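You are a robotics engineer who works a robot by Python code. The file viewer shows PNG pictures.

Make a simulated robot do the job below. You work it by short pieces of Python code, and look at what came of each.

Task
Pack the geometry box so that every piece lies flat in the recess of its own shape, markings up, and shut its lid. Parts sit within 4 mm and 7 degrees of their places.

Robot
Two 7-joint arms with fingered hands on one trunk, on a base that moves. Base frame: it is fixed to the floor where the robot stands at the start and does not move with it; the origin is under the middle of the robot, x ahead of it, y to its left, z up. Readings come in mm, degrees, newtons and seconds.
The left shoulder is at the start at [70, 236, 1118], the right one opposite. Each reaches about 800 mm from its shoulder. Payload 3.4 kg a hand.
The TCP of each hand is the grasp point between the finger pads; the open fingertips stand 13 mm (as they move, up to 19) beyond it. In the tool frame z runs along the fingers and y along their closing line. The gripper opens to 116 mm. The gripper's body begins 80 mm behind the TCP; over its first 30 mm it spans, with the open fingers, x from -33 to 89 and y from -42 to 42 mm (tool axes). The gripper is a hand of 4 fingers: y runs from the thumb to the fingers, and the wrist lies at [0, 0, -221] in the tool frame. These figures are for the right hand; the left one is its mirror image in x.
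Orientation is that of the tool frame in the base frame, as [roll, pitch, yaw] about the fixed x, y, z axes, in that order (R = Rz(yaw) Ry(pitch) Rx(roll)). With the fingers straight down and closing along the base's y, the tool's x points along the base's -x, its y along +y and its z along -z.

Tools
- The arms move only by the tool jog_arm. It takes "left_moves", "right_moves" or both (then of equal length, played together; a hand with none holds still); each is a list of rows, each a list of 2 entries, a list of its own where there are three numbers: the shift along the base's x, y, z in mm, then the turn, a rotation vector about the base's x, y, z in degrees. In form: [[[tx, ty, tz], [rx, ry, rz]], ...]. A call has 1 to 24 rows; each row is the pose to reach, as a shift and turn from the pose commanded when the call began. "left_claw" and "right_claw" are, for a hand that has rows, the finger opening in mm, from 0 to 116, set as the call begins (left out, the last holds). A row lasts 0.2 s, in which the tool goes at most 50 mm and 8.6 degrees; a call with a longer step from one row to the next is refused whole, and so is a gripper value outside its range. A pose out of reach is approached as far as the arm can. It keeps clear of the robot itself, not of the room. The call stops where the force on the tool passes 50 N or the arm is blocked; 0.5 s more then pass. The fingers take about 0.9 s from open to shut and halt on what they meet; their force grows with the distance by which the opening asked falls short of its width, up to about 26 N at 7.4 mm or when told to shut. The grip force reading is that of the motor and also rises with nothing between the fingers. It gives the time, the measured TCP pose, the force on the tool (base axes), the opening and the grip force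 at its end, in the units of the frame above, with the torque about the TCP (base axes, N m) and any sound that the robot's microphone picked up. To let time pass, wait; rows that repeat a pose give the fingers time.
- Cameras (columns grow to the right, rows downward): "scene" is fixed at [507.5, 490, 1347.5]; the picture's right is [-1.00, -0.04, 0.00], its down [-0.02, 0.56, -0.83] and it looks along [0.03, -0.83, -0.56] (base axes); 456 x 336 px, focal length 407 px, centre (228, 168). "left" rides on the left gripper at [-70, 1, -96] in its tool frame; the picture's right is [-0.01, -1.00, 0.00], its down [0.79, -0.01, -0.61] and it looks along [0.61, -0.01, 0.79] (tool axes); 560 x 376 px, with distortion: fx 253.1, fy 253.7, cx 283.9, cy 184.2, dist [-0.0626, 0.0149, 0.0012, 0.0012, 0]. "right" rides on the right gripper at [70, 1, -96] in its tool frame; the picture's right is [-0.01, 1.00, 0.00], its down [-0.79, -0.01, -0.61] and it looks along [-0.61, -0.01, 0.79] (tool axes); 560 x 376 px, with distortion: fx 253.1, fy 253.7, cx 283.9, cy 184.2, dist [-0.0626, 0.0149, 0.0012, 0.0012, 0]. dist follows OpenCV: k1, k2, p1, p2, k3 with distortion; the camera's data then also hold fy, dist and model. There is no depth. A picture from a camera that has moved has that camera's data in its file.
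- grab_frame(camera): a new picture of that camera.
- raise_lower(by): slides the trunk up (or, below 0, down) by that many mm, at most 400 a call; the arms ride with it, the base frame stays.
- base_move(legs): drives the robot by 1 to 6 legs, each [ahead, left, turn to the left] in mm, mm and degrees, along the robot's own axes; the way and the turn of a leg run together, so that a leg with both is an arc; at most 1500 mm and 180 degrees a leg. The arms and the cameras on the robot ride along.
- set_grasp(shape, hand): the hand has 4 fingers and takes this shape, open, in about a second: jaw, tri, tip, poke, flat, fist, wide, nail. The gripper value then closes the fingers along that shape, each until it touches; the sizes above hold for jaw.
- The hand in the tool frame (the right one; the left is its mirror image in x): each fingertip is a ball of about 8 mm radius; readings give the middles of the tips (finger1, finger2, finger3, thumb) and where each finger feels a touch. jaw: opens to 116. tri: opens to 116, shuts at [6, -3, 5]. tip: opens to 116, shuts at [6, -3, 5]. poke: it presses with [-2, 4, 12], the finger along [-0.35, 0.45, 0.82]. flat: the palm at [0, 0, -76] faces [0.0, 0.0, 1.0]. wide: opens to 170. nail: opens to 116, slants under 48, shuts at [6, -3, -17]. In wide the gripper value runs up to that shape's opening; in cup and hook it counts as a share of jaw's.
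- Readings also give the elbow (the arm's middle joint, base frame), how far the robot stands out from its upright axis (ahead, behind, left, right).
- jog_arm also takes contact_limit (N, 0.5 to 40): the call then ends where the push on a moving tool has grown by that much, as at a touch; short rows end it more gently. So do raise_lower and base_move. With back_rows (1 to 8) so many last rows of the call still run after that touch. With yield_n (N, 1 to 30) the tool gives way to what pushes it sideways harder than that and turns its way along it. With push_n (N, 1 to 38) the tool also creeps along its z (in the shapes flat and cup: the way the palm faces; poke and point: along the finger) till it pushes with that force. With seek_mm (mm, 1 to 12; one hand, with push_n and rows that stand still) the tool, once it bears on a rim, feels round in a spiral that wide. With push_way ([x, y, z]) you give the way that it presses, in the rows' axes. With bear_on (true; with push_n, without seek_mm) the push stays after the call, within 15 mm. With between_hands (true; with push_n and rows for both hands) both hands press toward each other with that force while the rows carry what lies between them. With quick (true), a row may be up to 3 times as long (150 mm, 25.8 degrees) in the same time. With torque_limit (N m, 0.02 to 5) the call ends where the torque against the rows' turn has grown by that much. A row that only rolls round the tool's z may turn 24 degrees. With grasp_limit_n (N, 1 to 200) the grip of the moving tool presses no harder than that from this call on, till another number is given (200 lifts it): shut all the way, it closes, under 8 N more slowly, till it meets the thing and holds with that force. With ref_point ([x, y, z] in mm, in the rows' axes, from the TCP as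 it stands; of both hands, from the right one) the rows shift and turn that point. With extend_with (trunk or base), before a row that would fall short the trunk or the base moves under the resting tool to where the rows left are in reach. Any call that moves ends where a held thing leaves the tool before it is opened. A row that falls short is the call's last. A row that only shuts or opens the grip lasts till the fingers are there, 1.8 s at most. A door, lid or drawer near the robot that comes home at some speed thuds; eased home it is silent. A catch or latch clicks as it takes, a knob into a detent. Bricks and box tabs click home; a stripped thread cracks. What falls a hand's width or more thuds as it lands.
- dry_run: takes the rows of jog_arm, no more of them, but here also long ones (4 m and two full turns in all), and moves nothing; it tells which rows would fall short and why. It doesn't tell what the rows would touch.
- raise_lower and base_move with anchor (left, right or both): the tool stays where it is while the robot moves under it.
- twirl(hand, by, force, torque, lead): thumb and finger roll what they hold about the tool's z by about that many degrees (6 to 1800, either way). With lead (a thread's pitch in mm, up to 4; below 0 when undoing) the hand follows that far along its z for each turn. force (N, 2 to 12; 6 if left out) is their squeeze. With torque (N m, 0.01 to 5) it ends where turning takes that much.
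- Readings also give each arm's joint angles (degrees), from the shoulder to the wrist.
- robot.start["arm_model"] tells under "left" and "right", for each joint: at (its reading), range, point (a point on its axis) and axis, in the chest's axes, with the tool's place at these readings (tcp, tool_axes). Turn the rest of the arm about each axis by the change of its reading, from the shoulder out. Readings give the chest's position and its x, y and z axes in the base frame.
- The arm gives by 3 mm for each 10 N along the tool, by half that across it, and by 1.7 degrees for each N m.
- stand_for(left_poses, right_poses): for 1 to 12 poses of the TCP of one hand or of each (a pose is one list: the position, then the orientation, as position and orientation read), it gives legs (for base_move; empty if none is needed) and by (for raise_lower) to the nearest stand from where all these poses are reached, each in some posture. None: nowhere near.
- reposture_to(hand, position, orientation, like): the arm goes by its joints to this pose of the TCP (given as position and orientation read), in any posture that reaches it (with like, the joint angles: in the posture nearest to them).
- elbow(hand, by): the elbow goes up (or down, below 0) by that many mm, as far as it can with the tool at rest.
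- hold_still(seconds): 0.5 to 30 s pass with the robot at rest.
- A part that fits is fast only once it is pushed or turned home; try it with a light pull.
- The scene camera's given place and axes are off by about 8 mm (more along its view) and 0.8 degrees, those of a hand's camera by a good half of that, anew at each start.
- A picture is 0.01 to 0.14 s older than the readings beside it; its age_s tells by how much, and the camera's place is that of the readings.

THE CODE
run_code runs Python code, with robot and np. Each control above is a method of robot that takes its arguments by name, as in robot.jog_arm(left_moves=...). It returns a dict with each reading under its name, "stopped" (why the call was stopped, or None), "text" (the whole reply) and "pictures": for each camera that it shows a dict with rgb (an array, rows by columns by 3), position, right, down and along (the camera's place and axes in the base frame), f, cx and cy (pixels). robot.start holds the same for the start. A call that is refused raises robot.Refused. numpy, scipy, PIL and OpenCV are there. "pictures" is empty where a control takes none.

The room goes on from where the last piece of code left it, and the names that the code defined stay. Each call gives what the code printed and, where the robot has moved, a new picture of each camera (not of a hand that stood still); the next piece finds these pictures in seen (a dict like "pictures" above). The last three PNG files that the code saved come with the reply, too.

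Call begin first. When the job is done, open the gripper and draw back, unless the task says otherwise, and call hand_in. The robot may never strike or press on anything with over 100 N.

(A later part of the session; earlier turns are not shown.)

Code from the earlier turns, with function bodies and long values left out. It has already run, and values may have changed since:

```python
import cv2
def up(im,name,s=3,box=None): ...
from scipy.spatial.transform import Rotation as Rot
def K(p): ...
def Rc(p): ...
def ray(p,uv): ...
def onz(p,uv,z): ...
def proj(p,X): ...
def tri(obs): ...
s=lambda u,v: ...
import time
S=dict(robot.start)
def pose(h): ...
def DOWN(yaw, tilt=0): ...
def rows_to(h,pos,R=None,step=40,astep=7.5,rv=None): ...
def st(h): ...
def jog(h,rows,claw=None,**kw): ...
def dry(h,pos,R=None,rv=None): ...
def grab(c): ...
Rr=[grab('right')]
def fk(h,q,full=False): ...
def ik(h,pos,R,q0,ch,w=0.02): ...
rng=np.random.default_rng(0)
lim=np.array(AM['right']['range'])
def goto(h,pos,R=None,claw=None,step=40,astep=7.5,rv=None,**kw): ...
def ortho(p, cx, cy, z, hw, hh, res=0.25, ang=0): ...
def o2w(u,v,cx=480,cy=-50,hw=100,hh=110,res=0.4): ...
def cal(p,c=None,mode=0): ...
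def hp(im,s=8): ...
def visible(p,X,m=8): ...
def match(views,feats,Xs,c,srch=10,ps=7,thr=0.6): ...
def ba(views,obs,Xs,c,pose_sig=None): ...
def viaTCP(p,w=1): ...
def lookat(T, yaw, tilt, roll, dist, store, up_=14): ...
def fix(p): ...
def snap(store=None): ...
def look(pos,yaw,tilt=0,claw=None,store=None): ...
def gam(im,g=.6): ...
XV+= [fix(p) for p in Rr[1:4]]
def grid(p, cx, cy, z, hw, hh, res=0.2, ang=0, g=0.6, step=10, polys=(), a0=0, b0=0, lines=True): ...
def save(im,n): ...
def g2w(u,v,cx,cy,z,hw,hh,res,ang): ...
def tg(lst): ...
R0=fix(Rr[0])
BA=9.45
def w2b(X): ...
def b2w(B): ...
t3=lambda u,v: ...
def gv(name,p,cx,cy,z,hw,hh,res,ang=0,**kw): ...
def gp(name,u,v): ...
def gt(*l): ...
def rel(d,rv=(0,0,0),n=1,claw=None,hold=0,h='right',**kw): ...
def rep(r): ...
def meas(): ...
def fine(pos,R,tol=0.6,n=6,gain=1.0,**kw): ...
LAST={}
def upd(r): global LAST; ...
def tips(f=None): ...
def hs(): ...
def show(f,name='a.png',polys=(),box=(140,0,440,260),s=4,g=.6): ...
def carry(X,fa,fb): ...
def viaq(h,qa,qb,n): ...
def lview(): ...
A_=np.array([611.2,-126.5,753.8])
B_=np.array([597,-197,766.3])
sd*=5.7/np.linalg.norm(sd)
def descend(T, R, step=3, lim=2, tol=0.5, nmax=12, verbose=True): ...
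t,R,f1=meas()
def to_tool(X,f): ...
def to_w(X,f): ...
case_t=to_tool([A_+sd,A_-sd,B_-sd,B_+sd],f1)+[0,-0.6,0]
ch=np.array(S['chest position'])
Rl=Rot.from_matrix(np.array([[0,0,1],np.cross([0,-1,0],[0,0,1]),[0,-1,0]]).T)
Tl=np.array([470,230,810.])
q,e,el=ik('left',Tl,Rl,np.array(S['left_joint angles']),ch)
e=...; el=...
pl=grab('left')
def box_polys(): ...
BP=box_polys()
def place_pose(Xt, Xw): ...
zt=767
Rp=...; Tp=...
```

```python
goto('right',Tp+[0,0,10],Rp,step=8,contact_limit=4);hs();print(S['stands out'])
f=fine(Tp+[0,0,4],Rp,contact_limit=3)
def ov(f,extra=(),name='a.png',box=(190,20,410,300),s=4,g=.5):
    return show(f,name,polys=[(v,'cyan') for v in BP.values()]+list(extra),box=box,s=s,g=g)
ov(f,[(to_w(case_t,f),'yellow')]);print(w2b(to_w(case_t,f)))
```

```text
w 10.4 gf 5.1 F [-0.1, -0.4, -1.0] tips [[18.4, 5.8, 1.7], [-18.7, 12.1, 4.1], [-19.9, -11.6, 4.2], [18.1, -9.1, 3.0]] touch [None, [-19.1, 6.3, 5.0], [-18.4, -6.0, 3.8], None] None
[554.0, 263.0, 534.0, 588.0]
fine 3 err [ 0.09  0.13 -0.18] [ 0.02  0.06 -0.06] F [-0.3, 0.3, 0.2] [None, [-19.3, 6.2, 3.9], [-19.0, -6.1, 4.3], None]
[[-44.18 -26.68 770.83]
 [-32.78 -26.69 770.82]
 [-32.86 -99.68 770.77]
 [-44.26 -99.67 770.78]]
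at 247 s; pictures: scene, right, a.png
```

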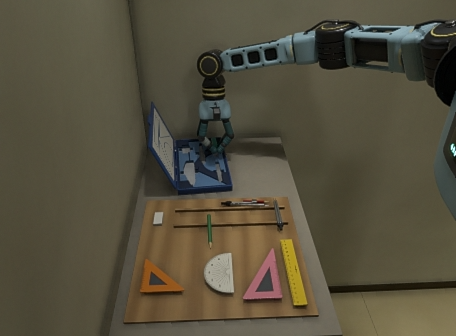

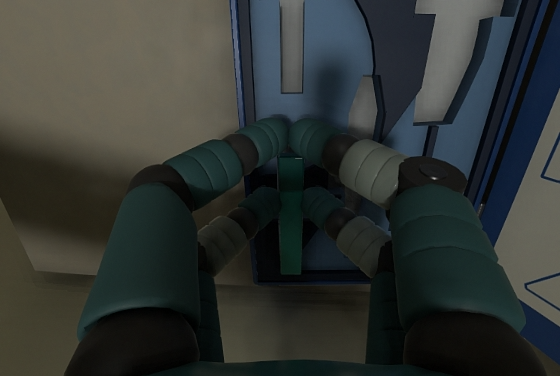

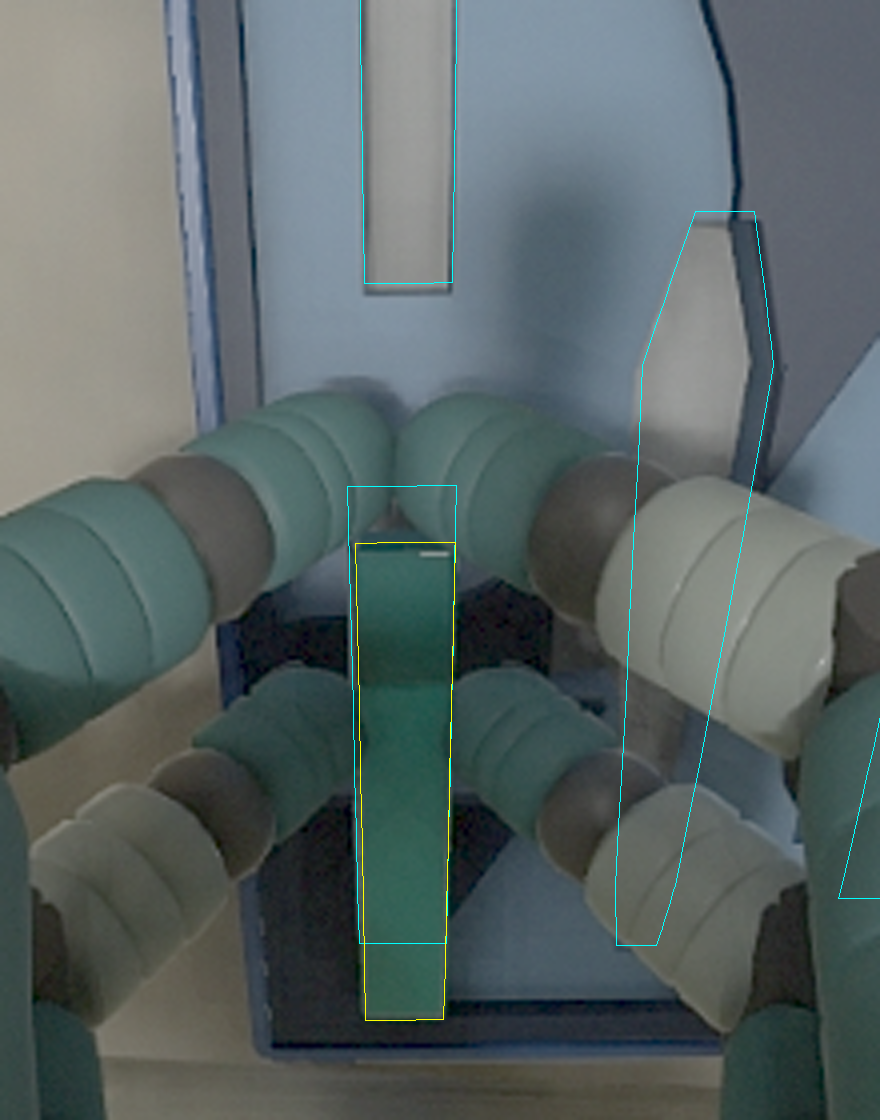

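```python
rect2=lambda a0,a1,b0,b1:np.array([[a0,b0],[a0,b1],[a1,b1],[a1,b0]],float)
th=np.radians(np.linspace(0,180,40))
DEEP=dict(pencil=rect2(-43.1,-32.5,0,93.8),pn=rect2(-52,-23.7,39.3,55.2),case=rect2(-45.7,-31.5,-101.4,-25.2),cn=rect2(-54.4,-22.7,-71.2,-55.6),
 divider=w2b(BP['divider'])[:,:2],dn=rect2(-17.6,17,-55,-39.5),eraser=rect2(31.3,52.2,-93.2,-53.3),en=rect2(22.3,61,-81.2,-65.3),compass=w2b(BP['compass'])[:,:2],con=rect2(14.8,61,33.2,49.1))
SHAL=dict(ruler=rect2(36.2,63,-82,80.2),orange=np.array([[32.7,108.5],[30.5,110.6],[-48.3,110.6],[-49.6,107],[29,28.3],[32.7,29.5]]),
 pink=np.array([[32.7,-110.4],[30.7,-112.4],[-38,-112.4],[-40,-109.5],[29,10],[32.7,9]]),
 prot=np.vstack([np.c_[-48.8+49.3*np.sin(th),6.9+49.3*np.cos(th)],[[-56.2,-42.4],[-56.2,56.2]]]))
ZD,ZB,ZF=755.5,752.3,743.7
RS=0.25
def raster(polys):
    m=np.zeros((1280,2240),np.uint8)
    for P_ in polys: cv2.fillPoly(m,[np.round(np.c_[(P_[:,1]+140)*8-.5,(P_[:,0]+80)*8-.5]*16).astype(np.int32)],255,shift=4)
    return cv2.GaussianBlur(cv2.resize(m,(1120,640),interpolation=cv2.INTER_AREA).astype(np.float32)/255,(0,0),1.2)
def mk(DEEP=DEEP,SHAL=SHAL): return raster(DEEP.values()),raster(list(DEEP.values())+list(SHAL.values()))
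MD,MS=mk()
uu,vv=np.meshgrid(np.arange(560.),np.arange(376.))
p_=XV[0];NRM=cv2.undistortPointsIter(np.stack([uu,vv],-1).reshape(-1,1,2),K(p_),p_['dist'],None,None,(3,30,1e-9)).reshape(376,560,2)
NRM=np.dstack([NRM,np.ones((376,560))]).astype(np.float32)
def hits(f,z):
    D=NRM@Rc(f).T.astype(np.float32);o=f['position'];s_=(z-o[2])/np.minimum(D[...,2],-1e-3)
    return w2b(np.dstack([o[0]+D[...,0]*s_,o[1]+D[...,1]*s_,s_]))
def lk(M,B): return cv2.remap(M,((B[...,1]+140)/RS-.5).astype(np.float32),((B[...,0]+80)/RS-.5).astype(np.float32),cv2.INTER_LINEAR)
def classes(f,M=None):
    md,ms=M or (MD,MS)
    B1,B2,B3=hits(f,ZD),hits(f,ZB),hits(f,ZF)
    s1=lk(ms,B1);s2=np.minimum(s1,lk(ms,B2));d2=np.minimum(s2,lk(md,B2));d3=np.minimum(d2,lk(md,B3))
    return np.dstack([1-s1,s1-s2,s2-d2,d2-d3,d3]),B1
def shifted(f,x):
    q=dict(f);Rd=Rot.from_rotvec(x[3:6],degrees=True);c0=f.get('T',f['position'])
    mv=lambda X:c0+Rd.apply(X-c0)+x[:3]
    q['position']=mv(f['position']);q['right'],q['down'],q['along']=Rd.apply(Rc(f).T)
    if 'T' in f:q['T']=mv(f['T']);q['R']=Rd*f['R']
    return q
def fingermask(f,ft=None,rad=12):
    m=np.zeros((376,560),np.uint8)
    if 'T' not in f:
        f=dict(f);f['R']=Rot.from_euler('xyz',f['ori'],degrees=True);f['T']=f['tcp']
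    for t in np.array(ft if ft is not None else f['ft']):
        sg=np.sign(t[1]);kn=np.array([t[0],sg*(37+0.42*abs(t[1])),-38]);bs=np.array([t[0],sg*25,-80])
        for a,b,r_ in ((t,kn,rad),(kn,bs,rad+2)):
            for s_ in np.linspace(0,1,14):
                X=to_w(a+(b-a)*s_,f);dep=(X-f['position'])@f['along'];uv=proj(f,X[None])[0]
                if dep>5: cv2.circle(m,tuple(np.round(uv).astype(int).tolist()),int(r_*253/dep*1.1),1,-1)
    m[350:]=1
    return m>0
COL=np.array([[40,43,58],[15,20,30],[85,110,135],[30,42,55],[130,128,122.]])
OCC=[]
def prep(f,ft=None,extra=()):
    C,B=classes(f)
    m=(B[...,0]>-59)&(B[...,0]<66)&(B[...,1]>-116)&(B[...,1]<114)&~fingermask(f,ft)
    mm=np.zeros((376,560),np.uint8)
    for P_ in list(extra)+OCC:
        P_=np.array(P_);Q=np.concatenate([np.linspace(P_[i],P_[(i+1)%len(P_)],6) for i in range(len(P_))]);cv2.fillPoly(mm,[np.round(proj(f,Q)).astype(np.int32)],1)
    m&=cv2.dilate(mm,np.ones((9,9),np.uint8))==0
    m[:2]=0;return m
def hpm(I,m):
    mf=m.astype(np.float32);return I-cv2.GaussianBlur(I*mf,(0,0),4)/(cv2.GaussianBlur(mf,(0,0),4)+1e-4)
def resid(f,m,I,M=None):
    C,_=classes(f,M);Sy=np.log(cv2.GaussianBlur((C@COL.mean(1)).astype(np.float32),(0,0),.6)+10)
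    return (hpm(Sy,m)-I)[m]
def locate(f,ft=None,extra=(),verbose=True,sig=(2,.25)):
    m=prep(f,ft,extra);I=hpm(np.log(f['rgb'].astype(np.float32).mean(2)+10),m)
    x=np.zeros(6);e=np.array([.25,.25,.25,.1,.1,.1]);Pm=np.diag(1/np.array([sig[0]]*3+[sig[1]]*3)**2)
    for it in range(6):
        r0=resid(shifted(f,x),m,I)
        J=np.stack([(resid(shifted(f,x+e*d),m,I)-resid(shifted(f,x-e*d),m,I))/2/(e@d) for d in np.eye(6)],1)
        w=1/np.sqrt(1+(r0/.15)**2)/0.1**2/300
        dx=-np.linalg.solve(J.T@(J*w[:,None])+Pm,J.T@(w*r0)+Pm@x);x+=dx*1.3
        if np.abs(dx).max()<.02:break
    if verbose:print('locate',x,'rms',round(float(r0.std()),3),'n',m.sum())
    q=shifted(f,x);q['m']=m;q['I']=I;return q
OPEN=[[19,66,5],[-19,66,5],[-19,-66,5],[19,-66,5]]
t0=time.time()
XL=[]
for p in XV:
    p['T']=p['tcp'];p['R']=Rot.from_euler('xyz',p['ori'],degrees=True);XL.append(locate(p,OPEN))
fl=locate(f,S['right_fingertips'],[to_w(case_t,f)]);print(time.time()-t0)
print(w2b(to_w(case_t,fl)))
C,_=classes(XL[1]);save(np.vstack([np.hstack([gam(XL[1]['rgb']),gam((C@COL*XL[1]['m'][...,None]))]),np.hstack([gam(fl['rgb']),gam(classes(fl)[0]@COL*fl['m'][...,None])])]),'b.png')
ov(fl,[(to_w(case_t,fl),'yellow')]);
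```

```text
locate [ 0.1  -0.46  0.25  0.11 -0.01  0.08] rms 0.128 n 60984
locate [-0.22  0.43  0.42 -0.12 -0.08  0.04] rms 0.141 n 64649
locate [-0.17  0.27  0.3  -0.03  0.08 -0.04] rms 0.121 n 44745
locate [-0.27  0.34  0.76  0.11  0.06  0.12] rms 0.127 n 39849
locate [-0.01  1.02  0.77  0.07  0.05  0.1 ] rms 0.119 n 46297
locate [-0.49  0.9  -0.06 -0.01 -0.05 -0.02] rms 0.156 n 34966
locate [ 0.25  0.58 -0.49  0.1   0.07  0.  ] rms 0.128 n 44482
locate [ 1.25 -0.21  1.3   0.02  0.01 -0.  ] rms 0.119 n 56369
locate [-0.13  0.55 -0.61  0.08 -0.02 -0.03] rms 0.131 n 55639
locate [-0.32  1.2   0.69  0.1   0.01 -0.01] rms 0.12 n 36387
36.14916467666626
[[-44.3  -25.43 771.53]
 [-32.9  -25.44 771.52]
 [-33.   -98.44 771.35]
 [-44.4  -98.42 771.36]]
at 247 s; pictures: b.png, a.png
```

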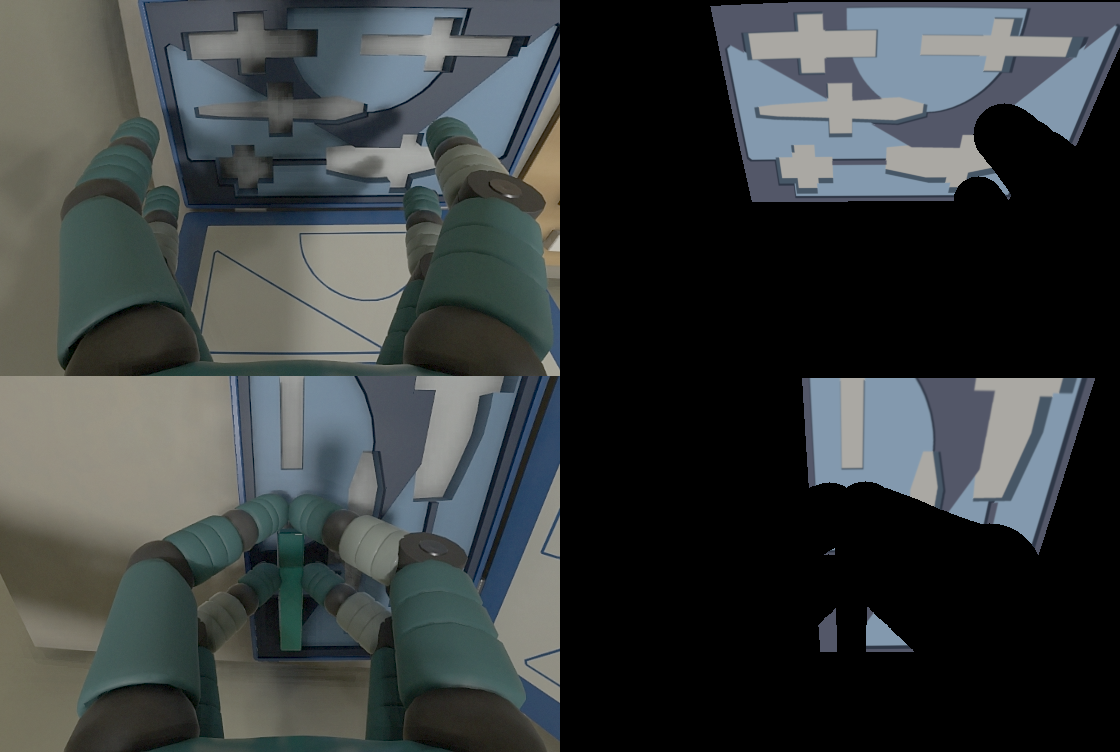

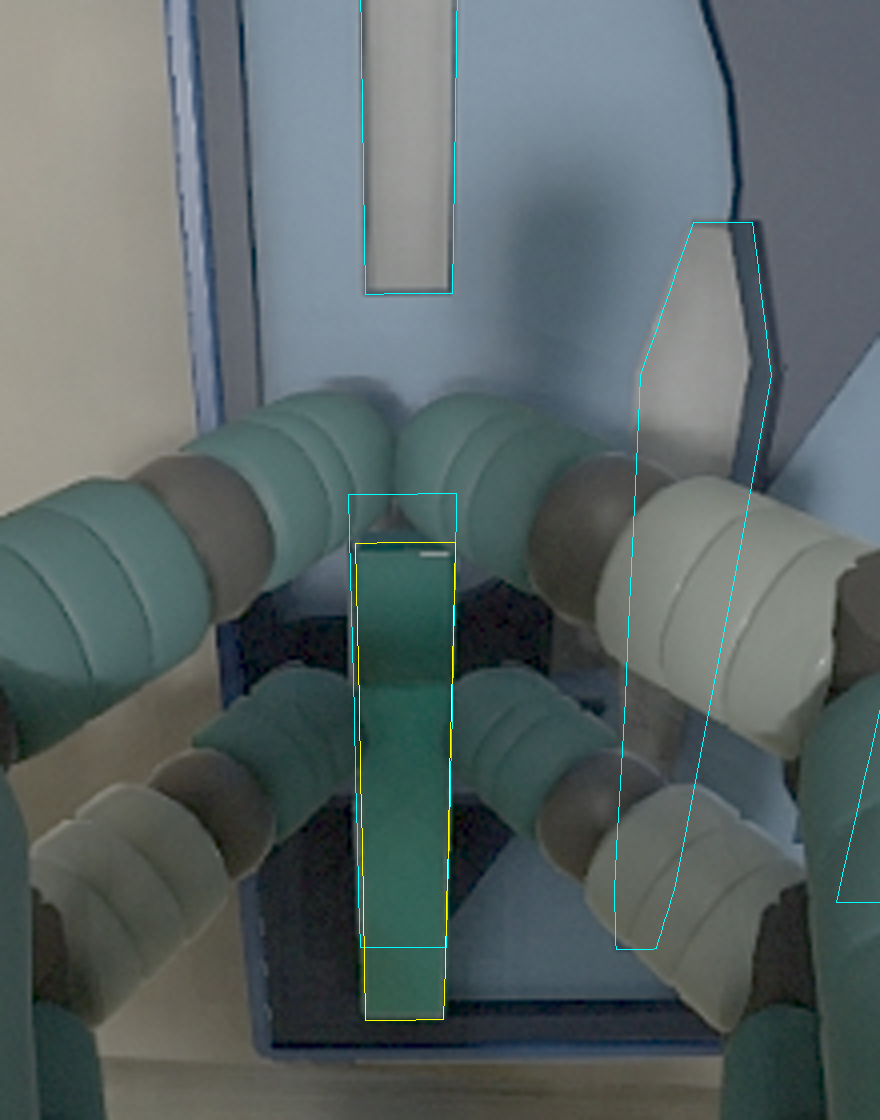

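```python
def measb(held=(),verbose=False):
    t,R,f=meas();return locate(f,S['right_fingertips'],[to_w(h_,f) for h_ in held],verbose)
def servo(T,R,held=(),tol=0.45,n=6,zstep=2.5,lim=2.5):
    for i in range(n+1):
        f=measb(held);d=T-f['T'];rv=(R*f['R'].inv()).as_rotvec(degrees=True)
        print('  err',-d,-rv)
        if (np.abs(d[:2]).max()<tol and abs(d[2])<0.8 and abs(rv[2])<.3) or i==n:break
        d[2]=max(d[2],-zstep)
        rel(d,rv,n=int(max(1,np.ceil(np.linalg.norm(d)/3))),hold=1,contact_limit=lim)
        if S['stopped']:
            print('STOP',S['stopped'],S['right_ft_force'],LAST.get('right_touch'));f=measb(held);print('  err',f['T']-T);break
    return f
f=servo(Tp+[0,0,1],Rp,[case_t]);hs();print(w2b(to_w(case_t,f)),w2b(tips(f)))
ov(f,[(to_w(case_t,f),'yellow')]);
```

```text
err [-0.23  1.34  3.5 ] [ 0.12  0.06 -0.07]
  err [-0.4   0.05  1.24] [-0.22 -0.25 -0.07]
  err [-0.21 -0.49  0.38] [-0.16 -0.25 -0.07]
  err [ 0.5  -0.95  0.35] [0.2  0.26 0.43]
  err [0.45 0.67 0.42] [-0.02 -0.1  -0.13]
  err [0.26 0.65 0.54] [-0.03 -0.21 -0.1 ]
  err [-0.47 -0.78  0.47] [ 0.01  0.23 -0.05]
w 10.3 gf 5.0 F [0.2, -0.3, 1.8] tips [[18.4, 5.8, 1.7], [-18.7, 12.1, 4.1], [-19.9, -11.6, 4.2], [18.1, -9.1, 3.0]] touch [None, [-20.0, 7.2, 7.1], [-19.0, -5.5, 3.9], None] None
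[[ -44.9   -27.48  768.5 ]
 [ -33.5   -27.49  768.45]
 [ -33.56 -100.49  768.39]
 [ -44.96 -100.48  768.44]] [[-33.51 -17.08 776.26]
 [-27.44 -52.9  766.17]
 [-51.14 -53.92 765.89]
 [-48.41 -17.01 774.97]]
at 252 s; pictures: scene, right, a.png
```

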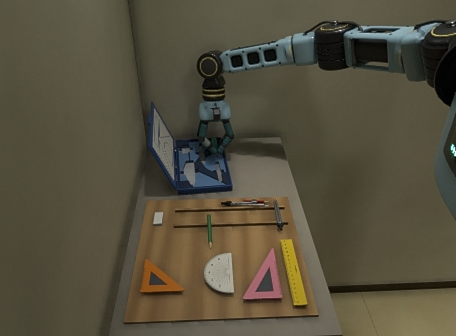

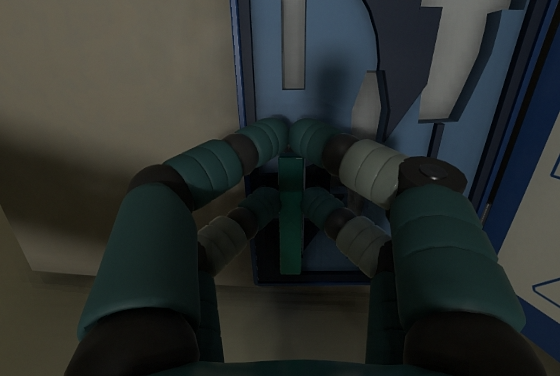

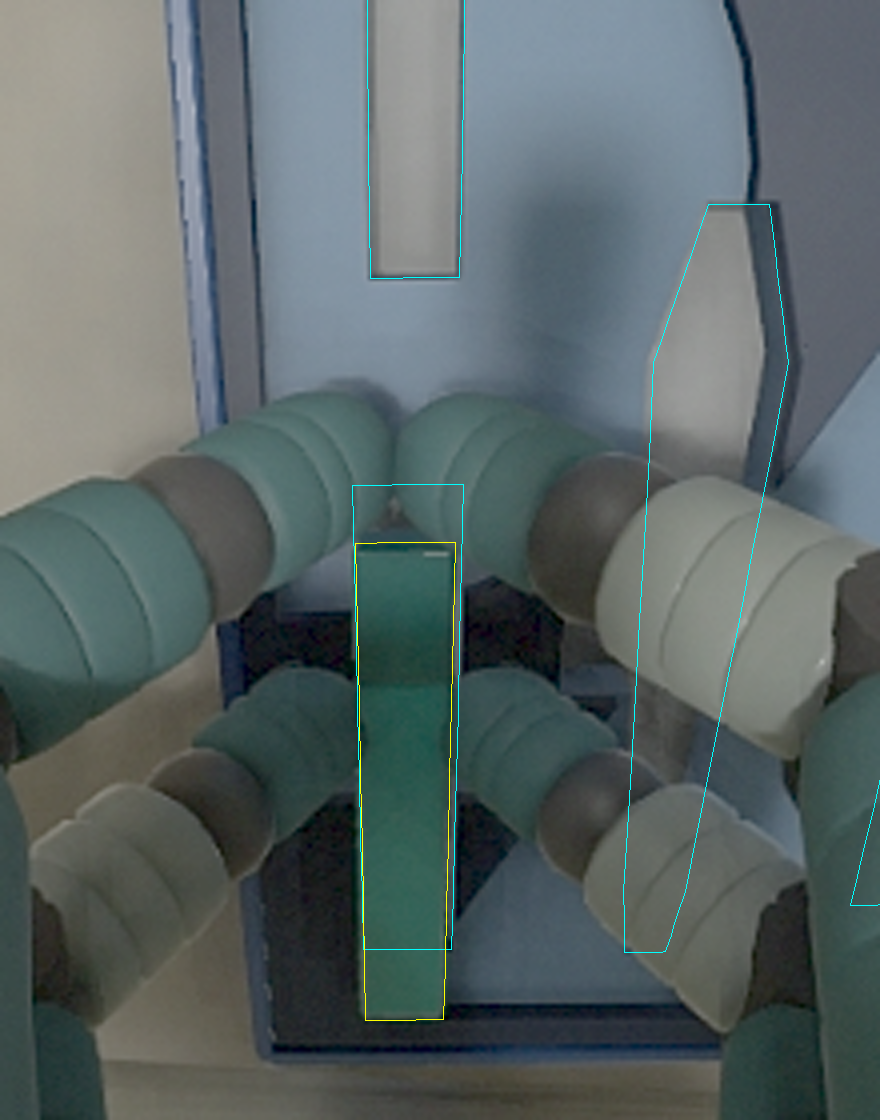

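```python
def servo(T,R,held=(),tol=0.4,n=8,zstep=2.5,lim=2.5,gain=0.7):
    for i in range(n+1):
        f=measb(held);d=T-f['T'];rv=(R*f['R'].inv()).as_rotvec(degrees=True)
        print('  err',-d,-rv)
        if (np.abs(d[:2]).max()<tol and abs(d[2])<0.7 and abs(rv[2])<.35) or i==n:break
        d[2]=max(d[2],-zstep/gain)
        rel(d*gain,rv*gain,n=int(max(1,np.ceil(np.linalg.norm(d)/3))),hold=1,contact_limit=lim)
        if S['stopped']:
            print('STOP',S['stopped'],S['right_ft_force'],LAST.get('right_touch'));f=measb(held);print('  err',f['T']-T);break
    return f
f=servo(Tp+[0,0.2,2.3],Rp,[case_t]);hs();print(w2b(to_w(case_t,f)))
e=w2b(to_w(case_t,f)).mean(0)[:2]-[-38.6,-63.1]
if np.abs(e).max()<0.55:
    r=rel([0,0,0],claw=19,hold=2);hs();print([l for l in r['text'].split('\n') if 'sound' in l or 'hear' in l])
    rel([0,0,25],n=3)
    f=measb();ov(f)
```

```text
err [-0.47 -0.97 -0.82] [ 0.01  0.23 -0.05]
  err [-0.43 -1.03 -0.96] [-0.06  0.25 -0.08]
  err [-0.49  0.43 -0.67] [-0.04  0.31 -0.08]
  err [ 0.52  1.44 -0.57] [-0.   -0.14 -0.05]
  err [ 0.5   0.73 -0.34] [ 0.04 -0.15 -0.09]
  err [-0.32 -0.03  0.03] [ 0.02 -0.14  0.32]
w 10.3 gf 4.7 F [-0.6, 0.5, -0.3] tips [[18.4, 5.8, 1.7], [-18.7, 12.1, 4.1], [-19.9, -11.6, 4.2], [18.1, -9.1, 3.0]] touch [None, [-18.1, 5.9, 4.3], [-19.8, -6.0, 3.8], None] None
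[[-44.62 -26.61 769.32]
 [-33.22 -26.55 769.34]
 [-32.81 -99.54 769.34]
 [-44.21 -99.61 769.31]]
w 18.6 gf 0.0 F [-0.4, 0.2, 0.1] tips [[18.9, 18.5, 5.9], [-18.8, 18.0, 4.0], [-18.9, -18.1, 5.0], [17.8, -17.0, 5.2]] touch None None
[]
at 257 s; pictures: scene, right, a.png
```

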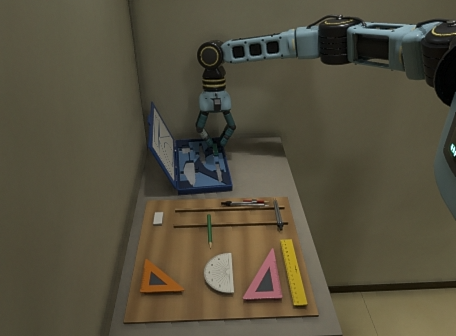

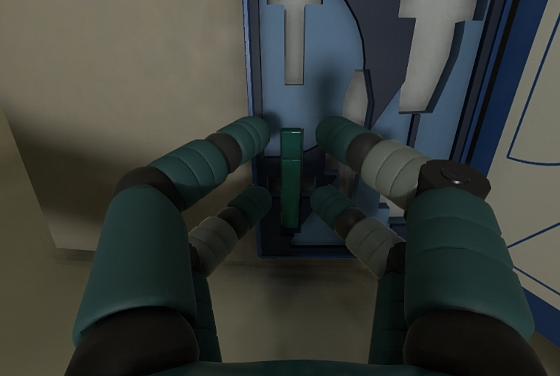

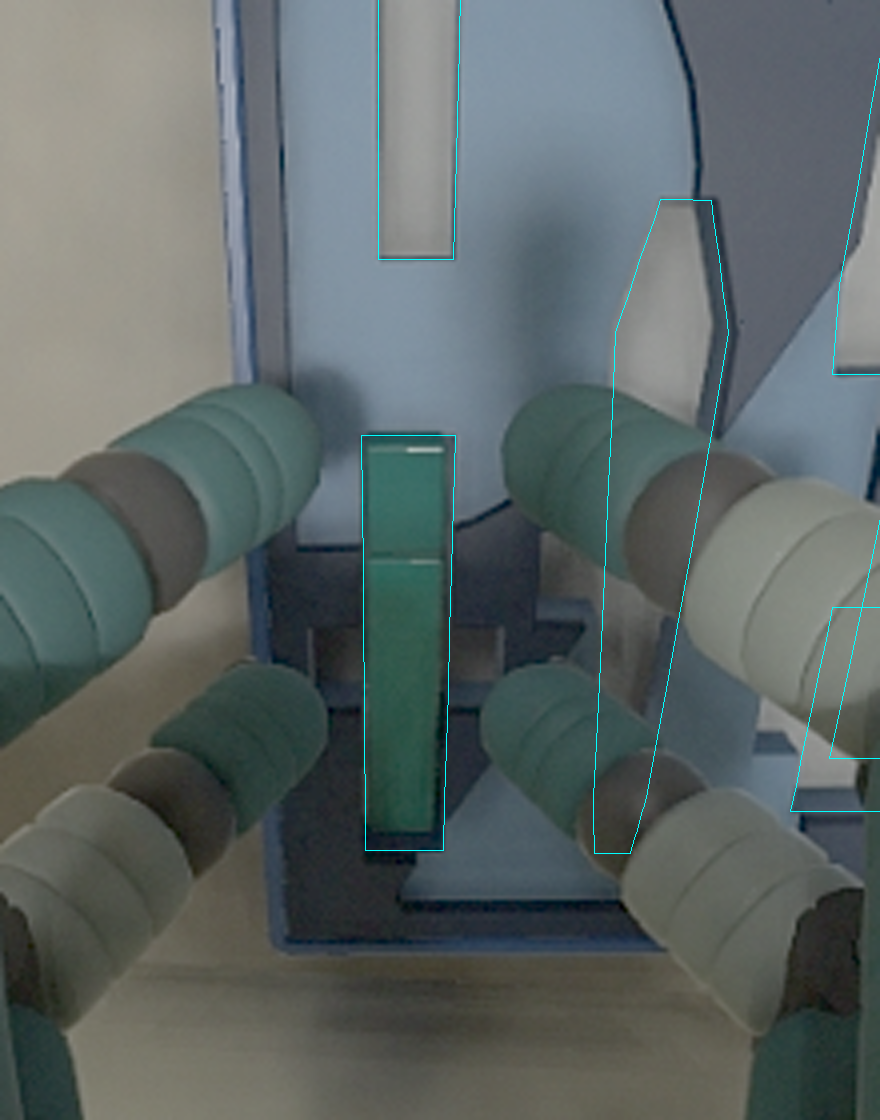

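```python
def bpose(a,b,z): return b2w([a,b,z])
def bview(a,b,z,yaw,tilt,claw=116):
    goto('right',bpose(a,b,z),DOWN(yaw,tilt),claw);return measb()
def bgrid(f,a,b,z,hw,hh,res=.12,name=None,polys=(),g=.55,**kw):
    c_=b2w([a,b,z]);im=grid(f,c_[0],c_[1],z,hw,hh,res,BA,a0=a,b0=b,polys=polys,g=g,lines=False,**kw)
    if name:save(im,name)
    return im
goto('right',bpose(-38,0,815),DOWN(99,0))
fa=bview(-30,-40,810,189.5,-8)
fb=bview(10,-40,805,189.5,3)
pl_=[(BP['case'],'cyan')]
save(np.vstack([bgrid(fa,-38,-63,752.3,55,22,.08,polys=pl_),bgrid(fb,-38,-63,752.3,55,22,.08,polys=pl_)]),'a.png')
print(w2b(fa['position']),w2b(fb['position']))
```

```text
[-108.66  -41.53  893.43] [-51.79 -39.56 901.  ]
at 263 s; pictures: scene, right, left, a.png
```

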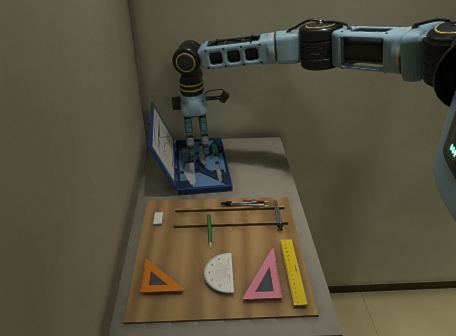

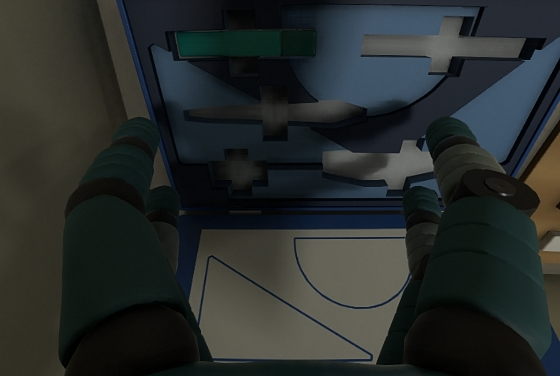

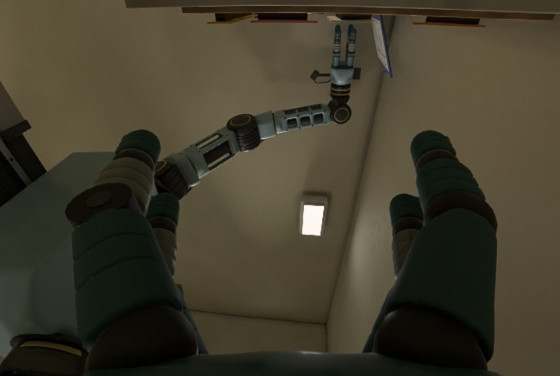

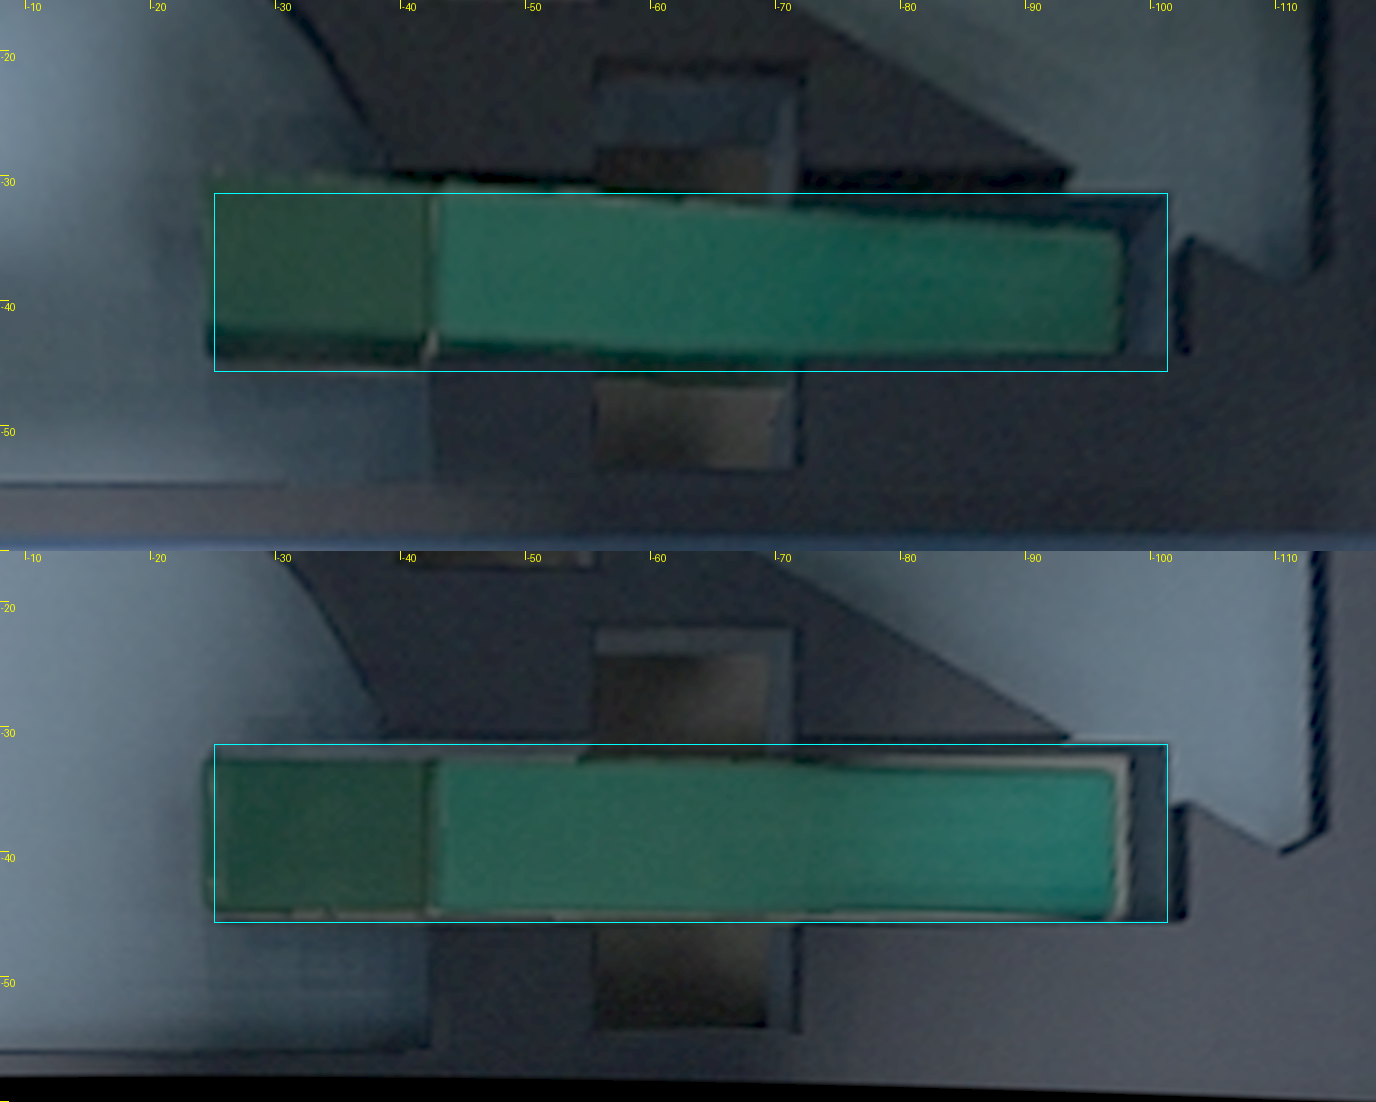

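```python
goto('right',bpose(-38,-5,810),DOWN(99.5,0))
upd(robot.set_grasp(shape='poke',hand='right'));print(S['right_fingertips'])
PK=np.array([0.3,0.3,5.8])
def poke_T(a,b,zc,R): return bpose(a,b,zc)-R.apply(PK)
Rk=DOWN(99.5,0)
goto('right',poke_T(-38.6,-12,772,Rk),Rk)
f=servo(poke_T(-38.6,-13,763,Rk),Rk,tol=0.8,zstep=4,n=5);hs();print(w2b(tips(f)))
ov(f,[([t],'red') for t in tips(f)]);
```

```text
[[18.5, 10.9, -17.2], [-19.3, 12.0, -19.0], [-18.2, -10.3, -19.1], [2.9, 4.0, 6.0]]
  err [-0.98  2.82 11.18] [ 0.23 -0.    0.02]
  err [-0.42  2.04  6.76] [ 0.18 -0.11 -0.02]
  err [0.3  0.66 2.31] [ 0.15 -0.07 -0.02]
  err [0.23 0.01 0.34] [-0.05 -0.11 -0.04]
w 0.0 gf 0.1 F [-0.2, 0.0, 1.6] tips [[19.5, 12.8, -20.8], [-18.9, 12.2, -21.5], [-19.0, -11.7, -20.9], [1.0, 1.0, 6.3]] touch [None, None, None, [1.7, -0.1, 16.1]] None
[[-25.91   6.19 789.94]
 [-26.5  -32.2  790.69]
 [-50.4  -32.31 790.05]
 [-37.66 -12.34 762.85]]
at 271 s; pictures: scene, right, left, a.png
```

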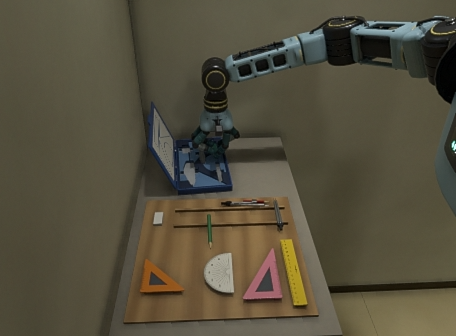

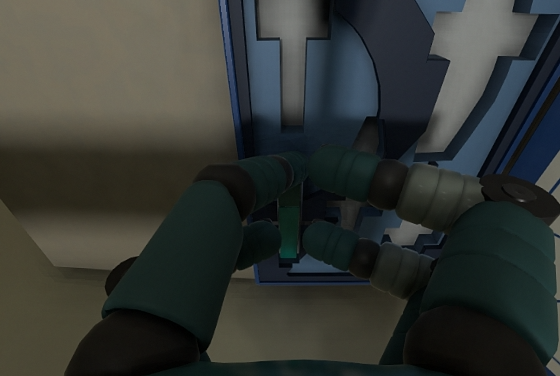

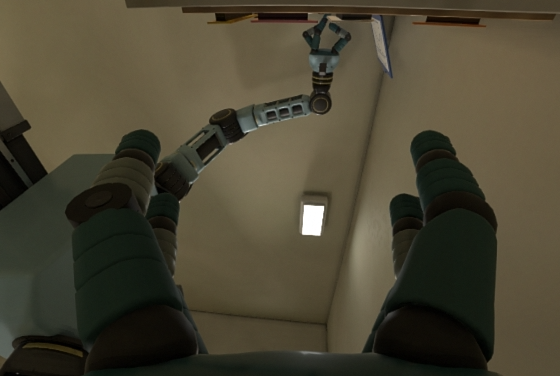

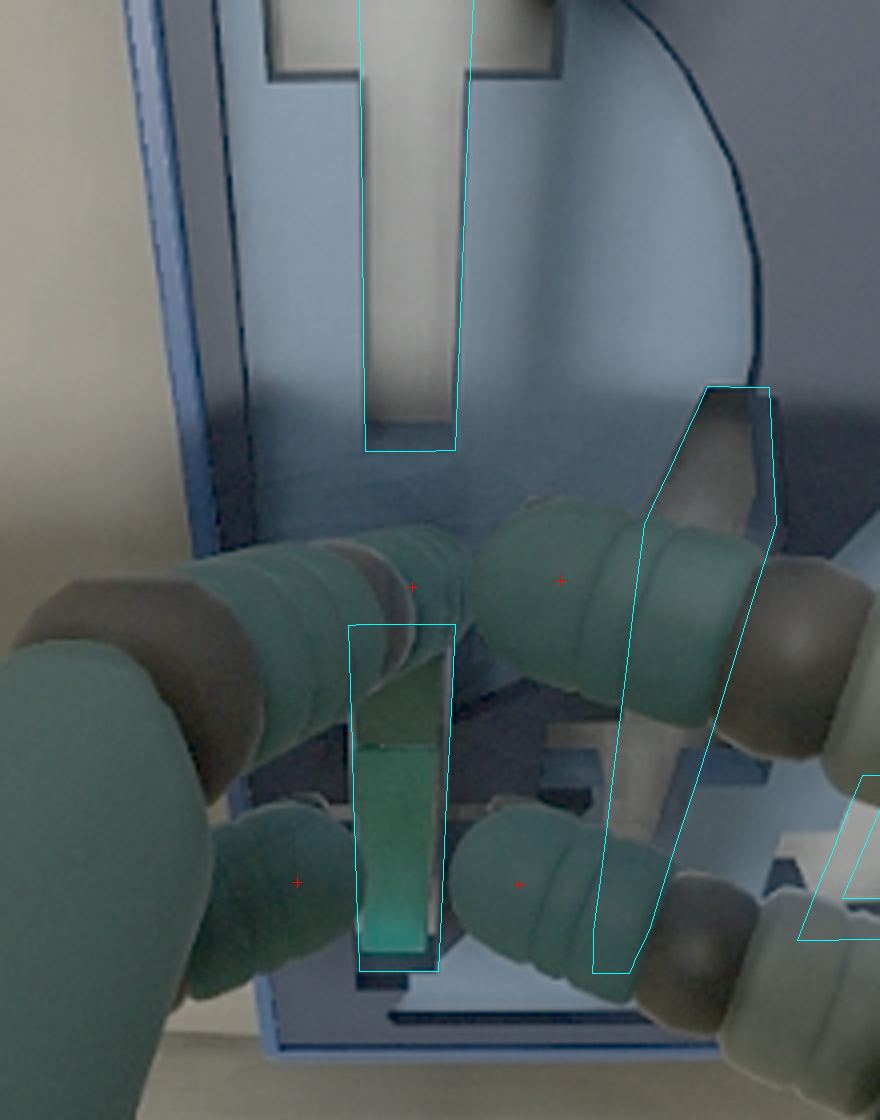

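```python
def bvec(a,b,z=0): return b2w([a,b,z])-b2w([0,0,0])
rel(bvec(-.7,0,1),hold=1)
rel(bvec(0,-9,0),n=9,contact_limit=3);hs()
f=measb();print(w2b(tips(f))[3])
rel(bvec(0,3,25),n=3)
f=measb();ov(f);
```

```text
w 0.0 gf 0.0 F [-0.7, -0.4, 0.6] tips [[19.5, 12.8, -20.8], [-18.9, 12.2, -21.5], [-19.0, -11.7, -20.9], [1.2, 1.0, 5.8]] touch None None
[-39.58 -21.04 765.16]
at 275 s; pictures: scene, right, left, a.png
```

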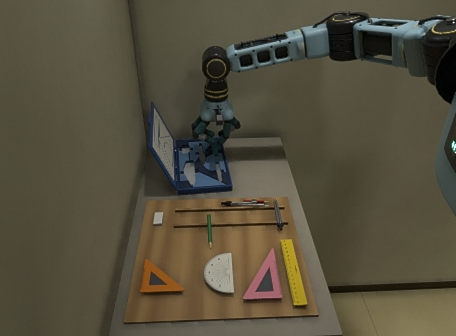

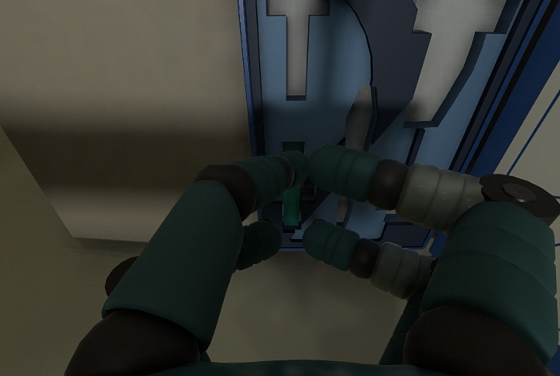

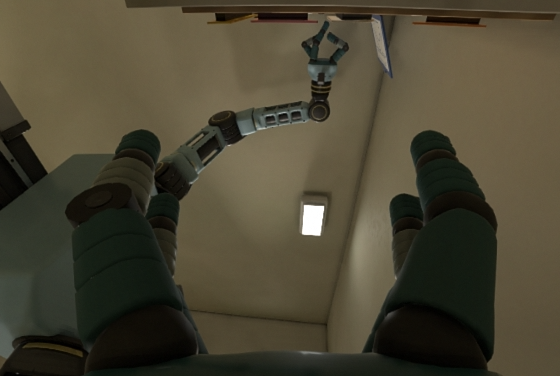

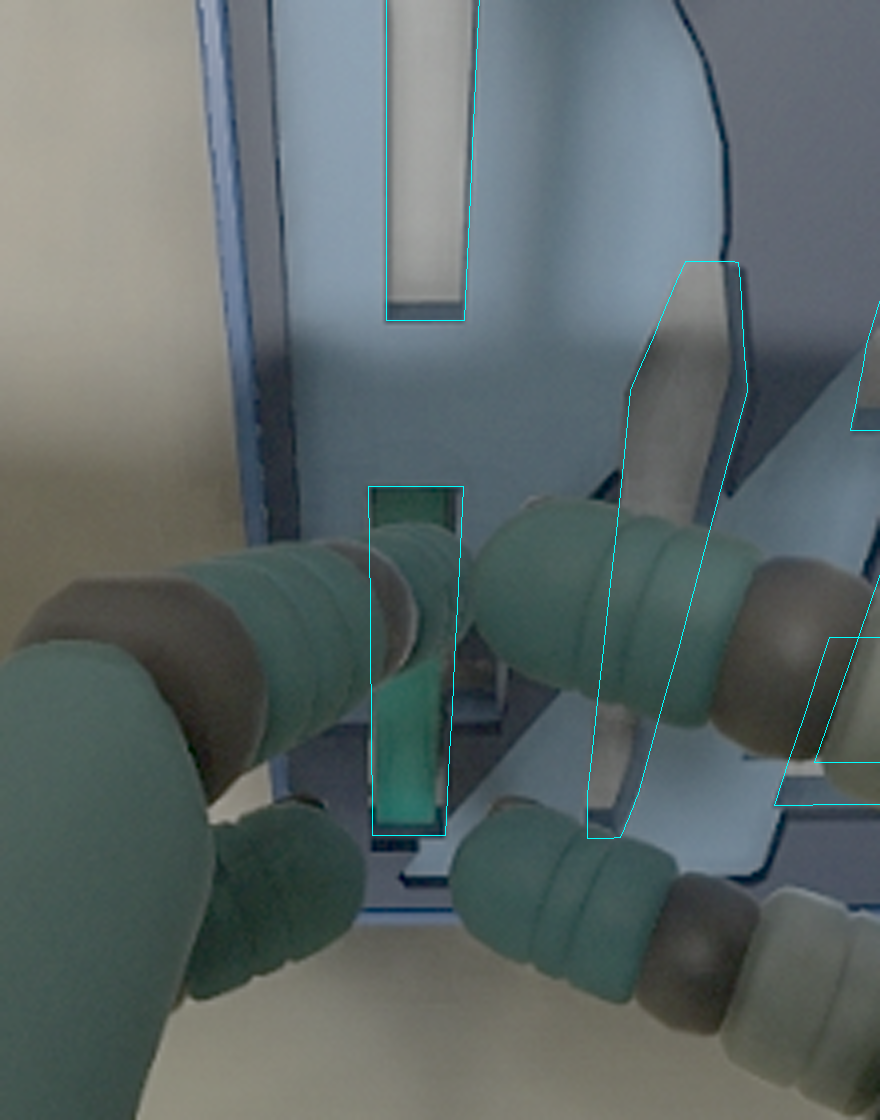

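```python
rel([0,0,15]);upd(robot.set_grasp(shape='jaw',hand='right'))
fa=bview(-30,-40,810,189.5,-8)
bgrid(fa,-38,-63,752.3,55,22,.08,'a.png',polys=pl_)
OCC.append(b2w(np.c_[rect2(-43,-34,-99,-28),[751]*4]))
goto('right',[570,-200,830],DOWN(140,0))
V3=[]
look([578,-190,795],96,8,116,V3)
look([575,-150,790],186,-8,None,V3)
save(np.hstack([gv('A',V3[0],580,-150,755,55,25,0.14,lines=False),gv('B',V3[1],580,-150,755,55,25,0.14,lines=False)]),'b.png')
```

```text
[ 579.6 -188.9  793.7] [179.9  -8.3  96.2] [63.4, 52.0, -75.0, 93.5, 80.4, -79.9, 33.0] [330.6, -392.7, 1050.2]
[ 574.4 -148.   790.7] [ 179.9    8.  -174.2] [68.2, 48.7, -84.1, 103.2, 67.3, -77.7, -40.0] [348.6, -381.8, 1053.6]
at 287 s; pictures: scene, right, a.png, b.png
```

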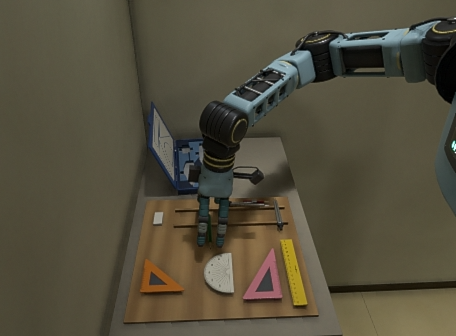

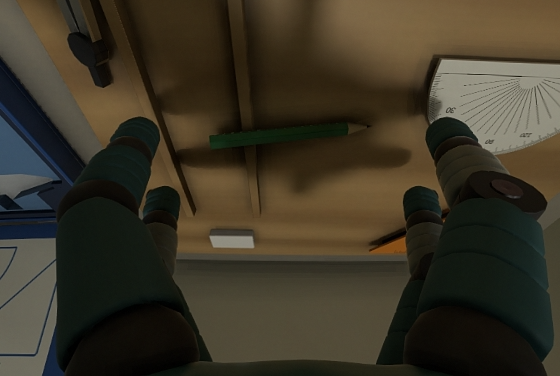

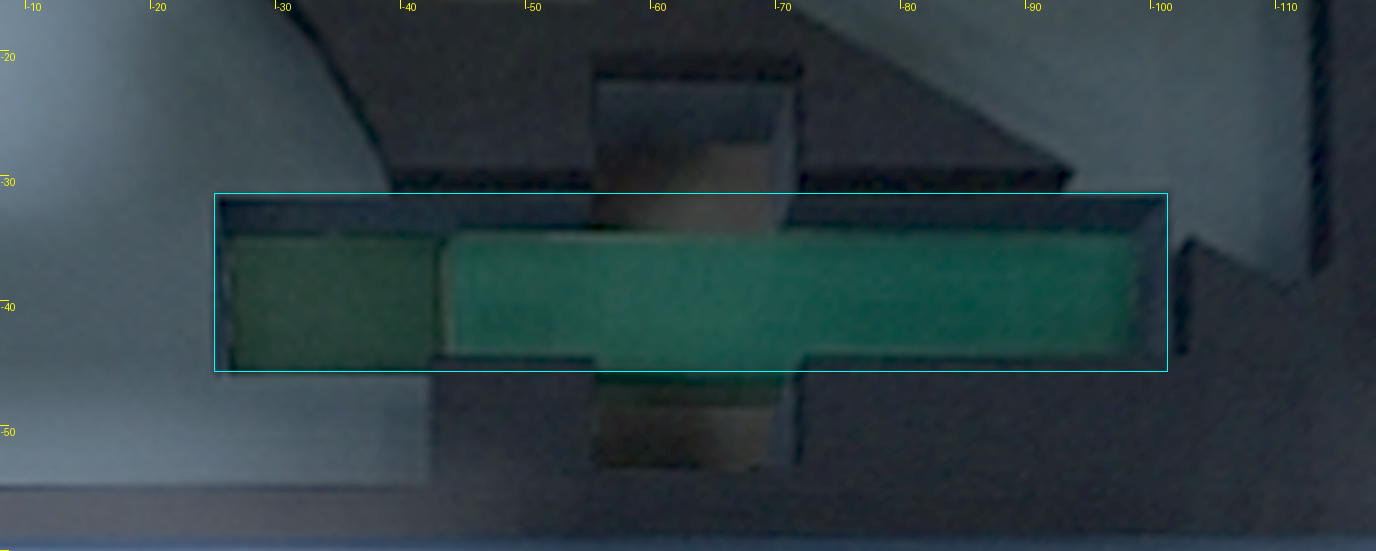

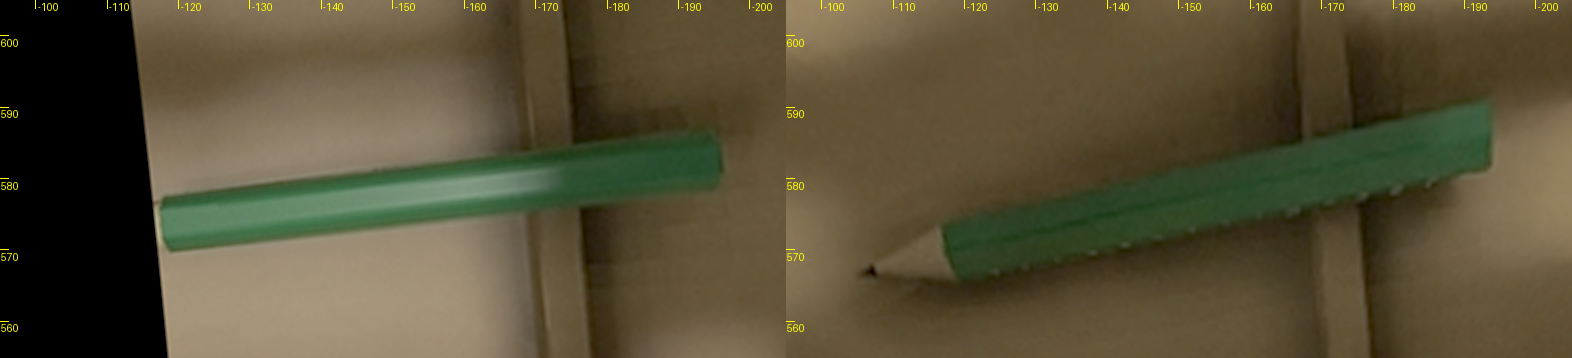

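```python
h=786
print('pen cone',gt(('A',161,224),('B',950-h,252)),'end',gt(('A',718,160),('B',1492-h,134)), onz(*gp('B',857-h,271),748.3))
A_=np.array([571.8,-102.2,748.2]);B_=np.array([582.1,-192.2,760.8]);ax=(A_-B_)/np.linalg.norm(A_-B_)
sd=np.cross([0,0,1],ax);sd*=3.9/np.linalg.norm(sd)
pen=np.array([A_,A_-ax*14.5+sd,B_+sd,B_-sd,A_-ax*14.5-sd])
Rg=DOWN(96.5,-7.5);mid=B_+ax*22.5+[0,0,0.3]
Tg=mid-Rg.apply([0,0,4.6]);print(mid,Tg)
goto('right',Tg+[0,0,30],Rg,15)
goto('right',Tg+[0,0,12],Rg,step=6)
f=fine(Tg+[0,0,12],Rg,gain=.8)
f=descend(Tg,Rg,lim=2.5);print(tips(f))
show(f,'a.png',polys=[(pen,'yellow')]+[([t],'red') for t in tips(f)],box=(190,20,390,260),s=4);
```

```text
pen cone (array([ 573.6, -116.3,  748.9]), 1.0) end (array([ 582.1, -192.6,  760.8]), 0.8) [ 571.02 -101.91  748.3 ]
[ 579.57 -170.06  758.  ] [ 579.5  -169.46  762.56]
fine 1 err [-0.25 -0.25  0.3 ] [-0.18  0.04  0.17] F [-0.5, -0.3, -0.4] 
descend 4 err [1.27 0.56 0.22] None [0.8, -0.3, 0.3] None
[[ 593.63 -149.31  756.16]
 [ 597.79 -186.61  759.9 ]
 [ 567.78 -190.    761.22]
 [ 563.73 -152.82  754.97]]
at 295 s; pictures: scene, right, a.png
```

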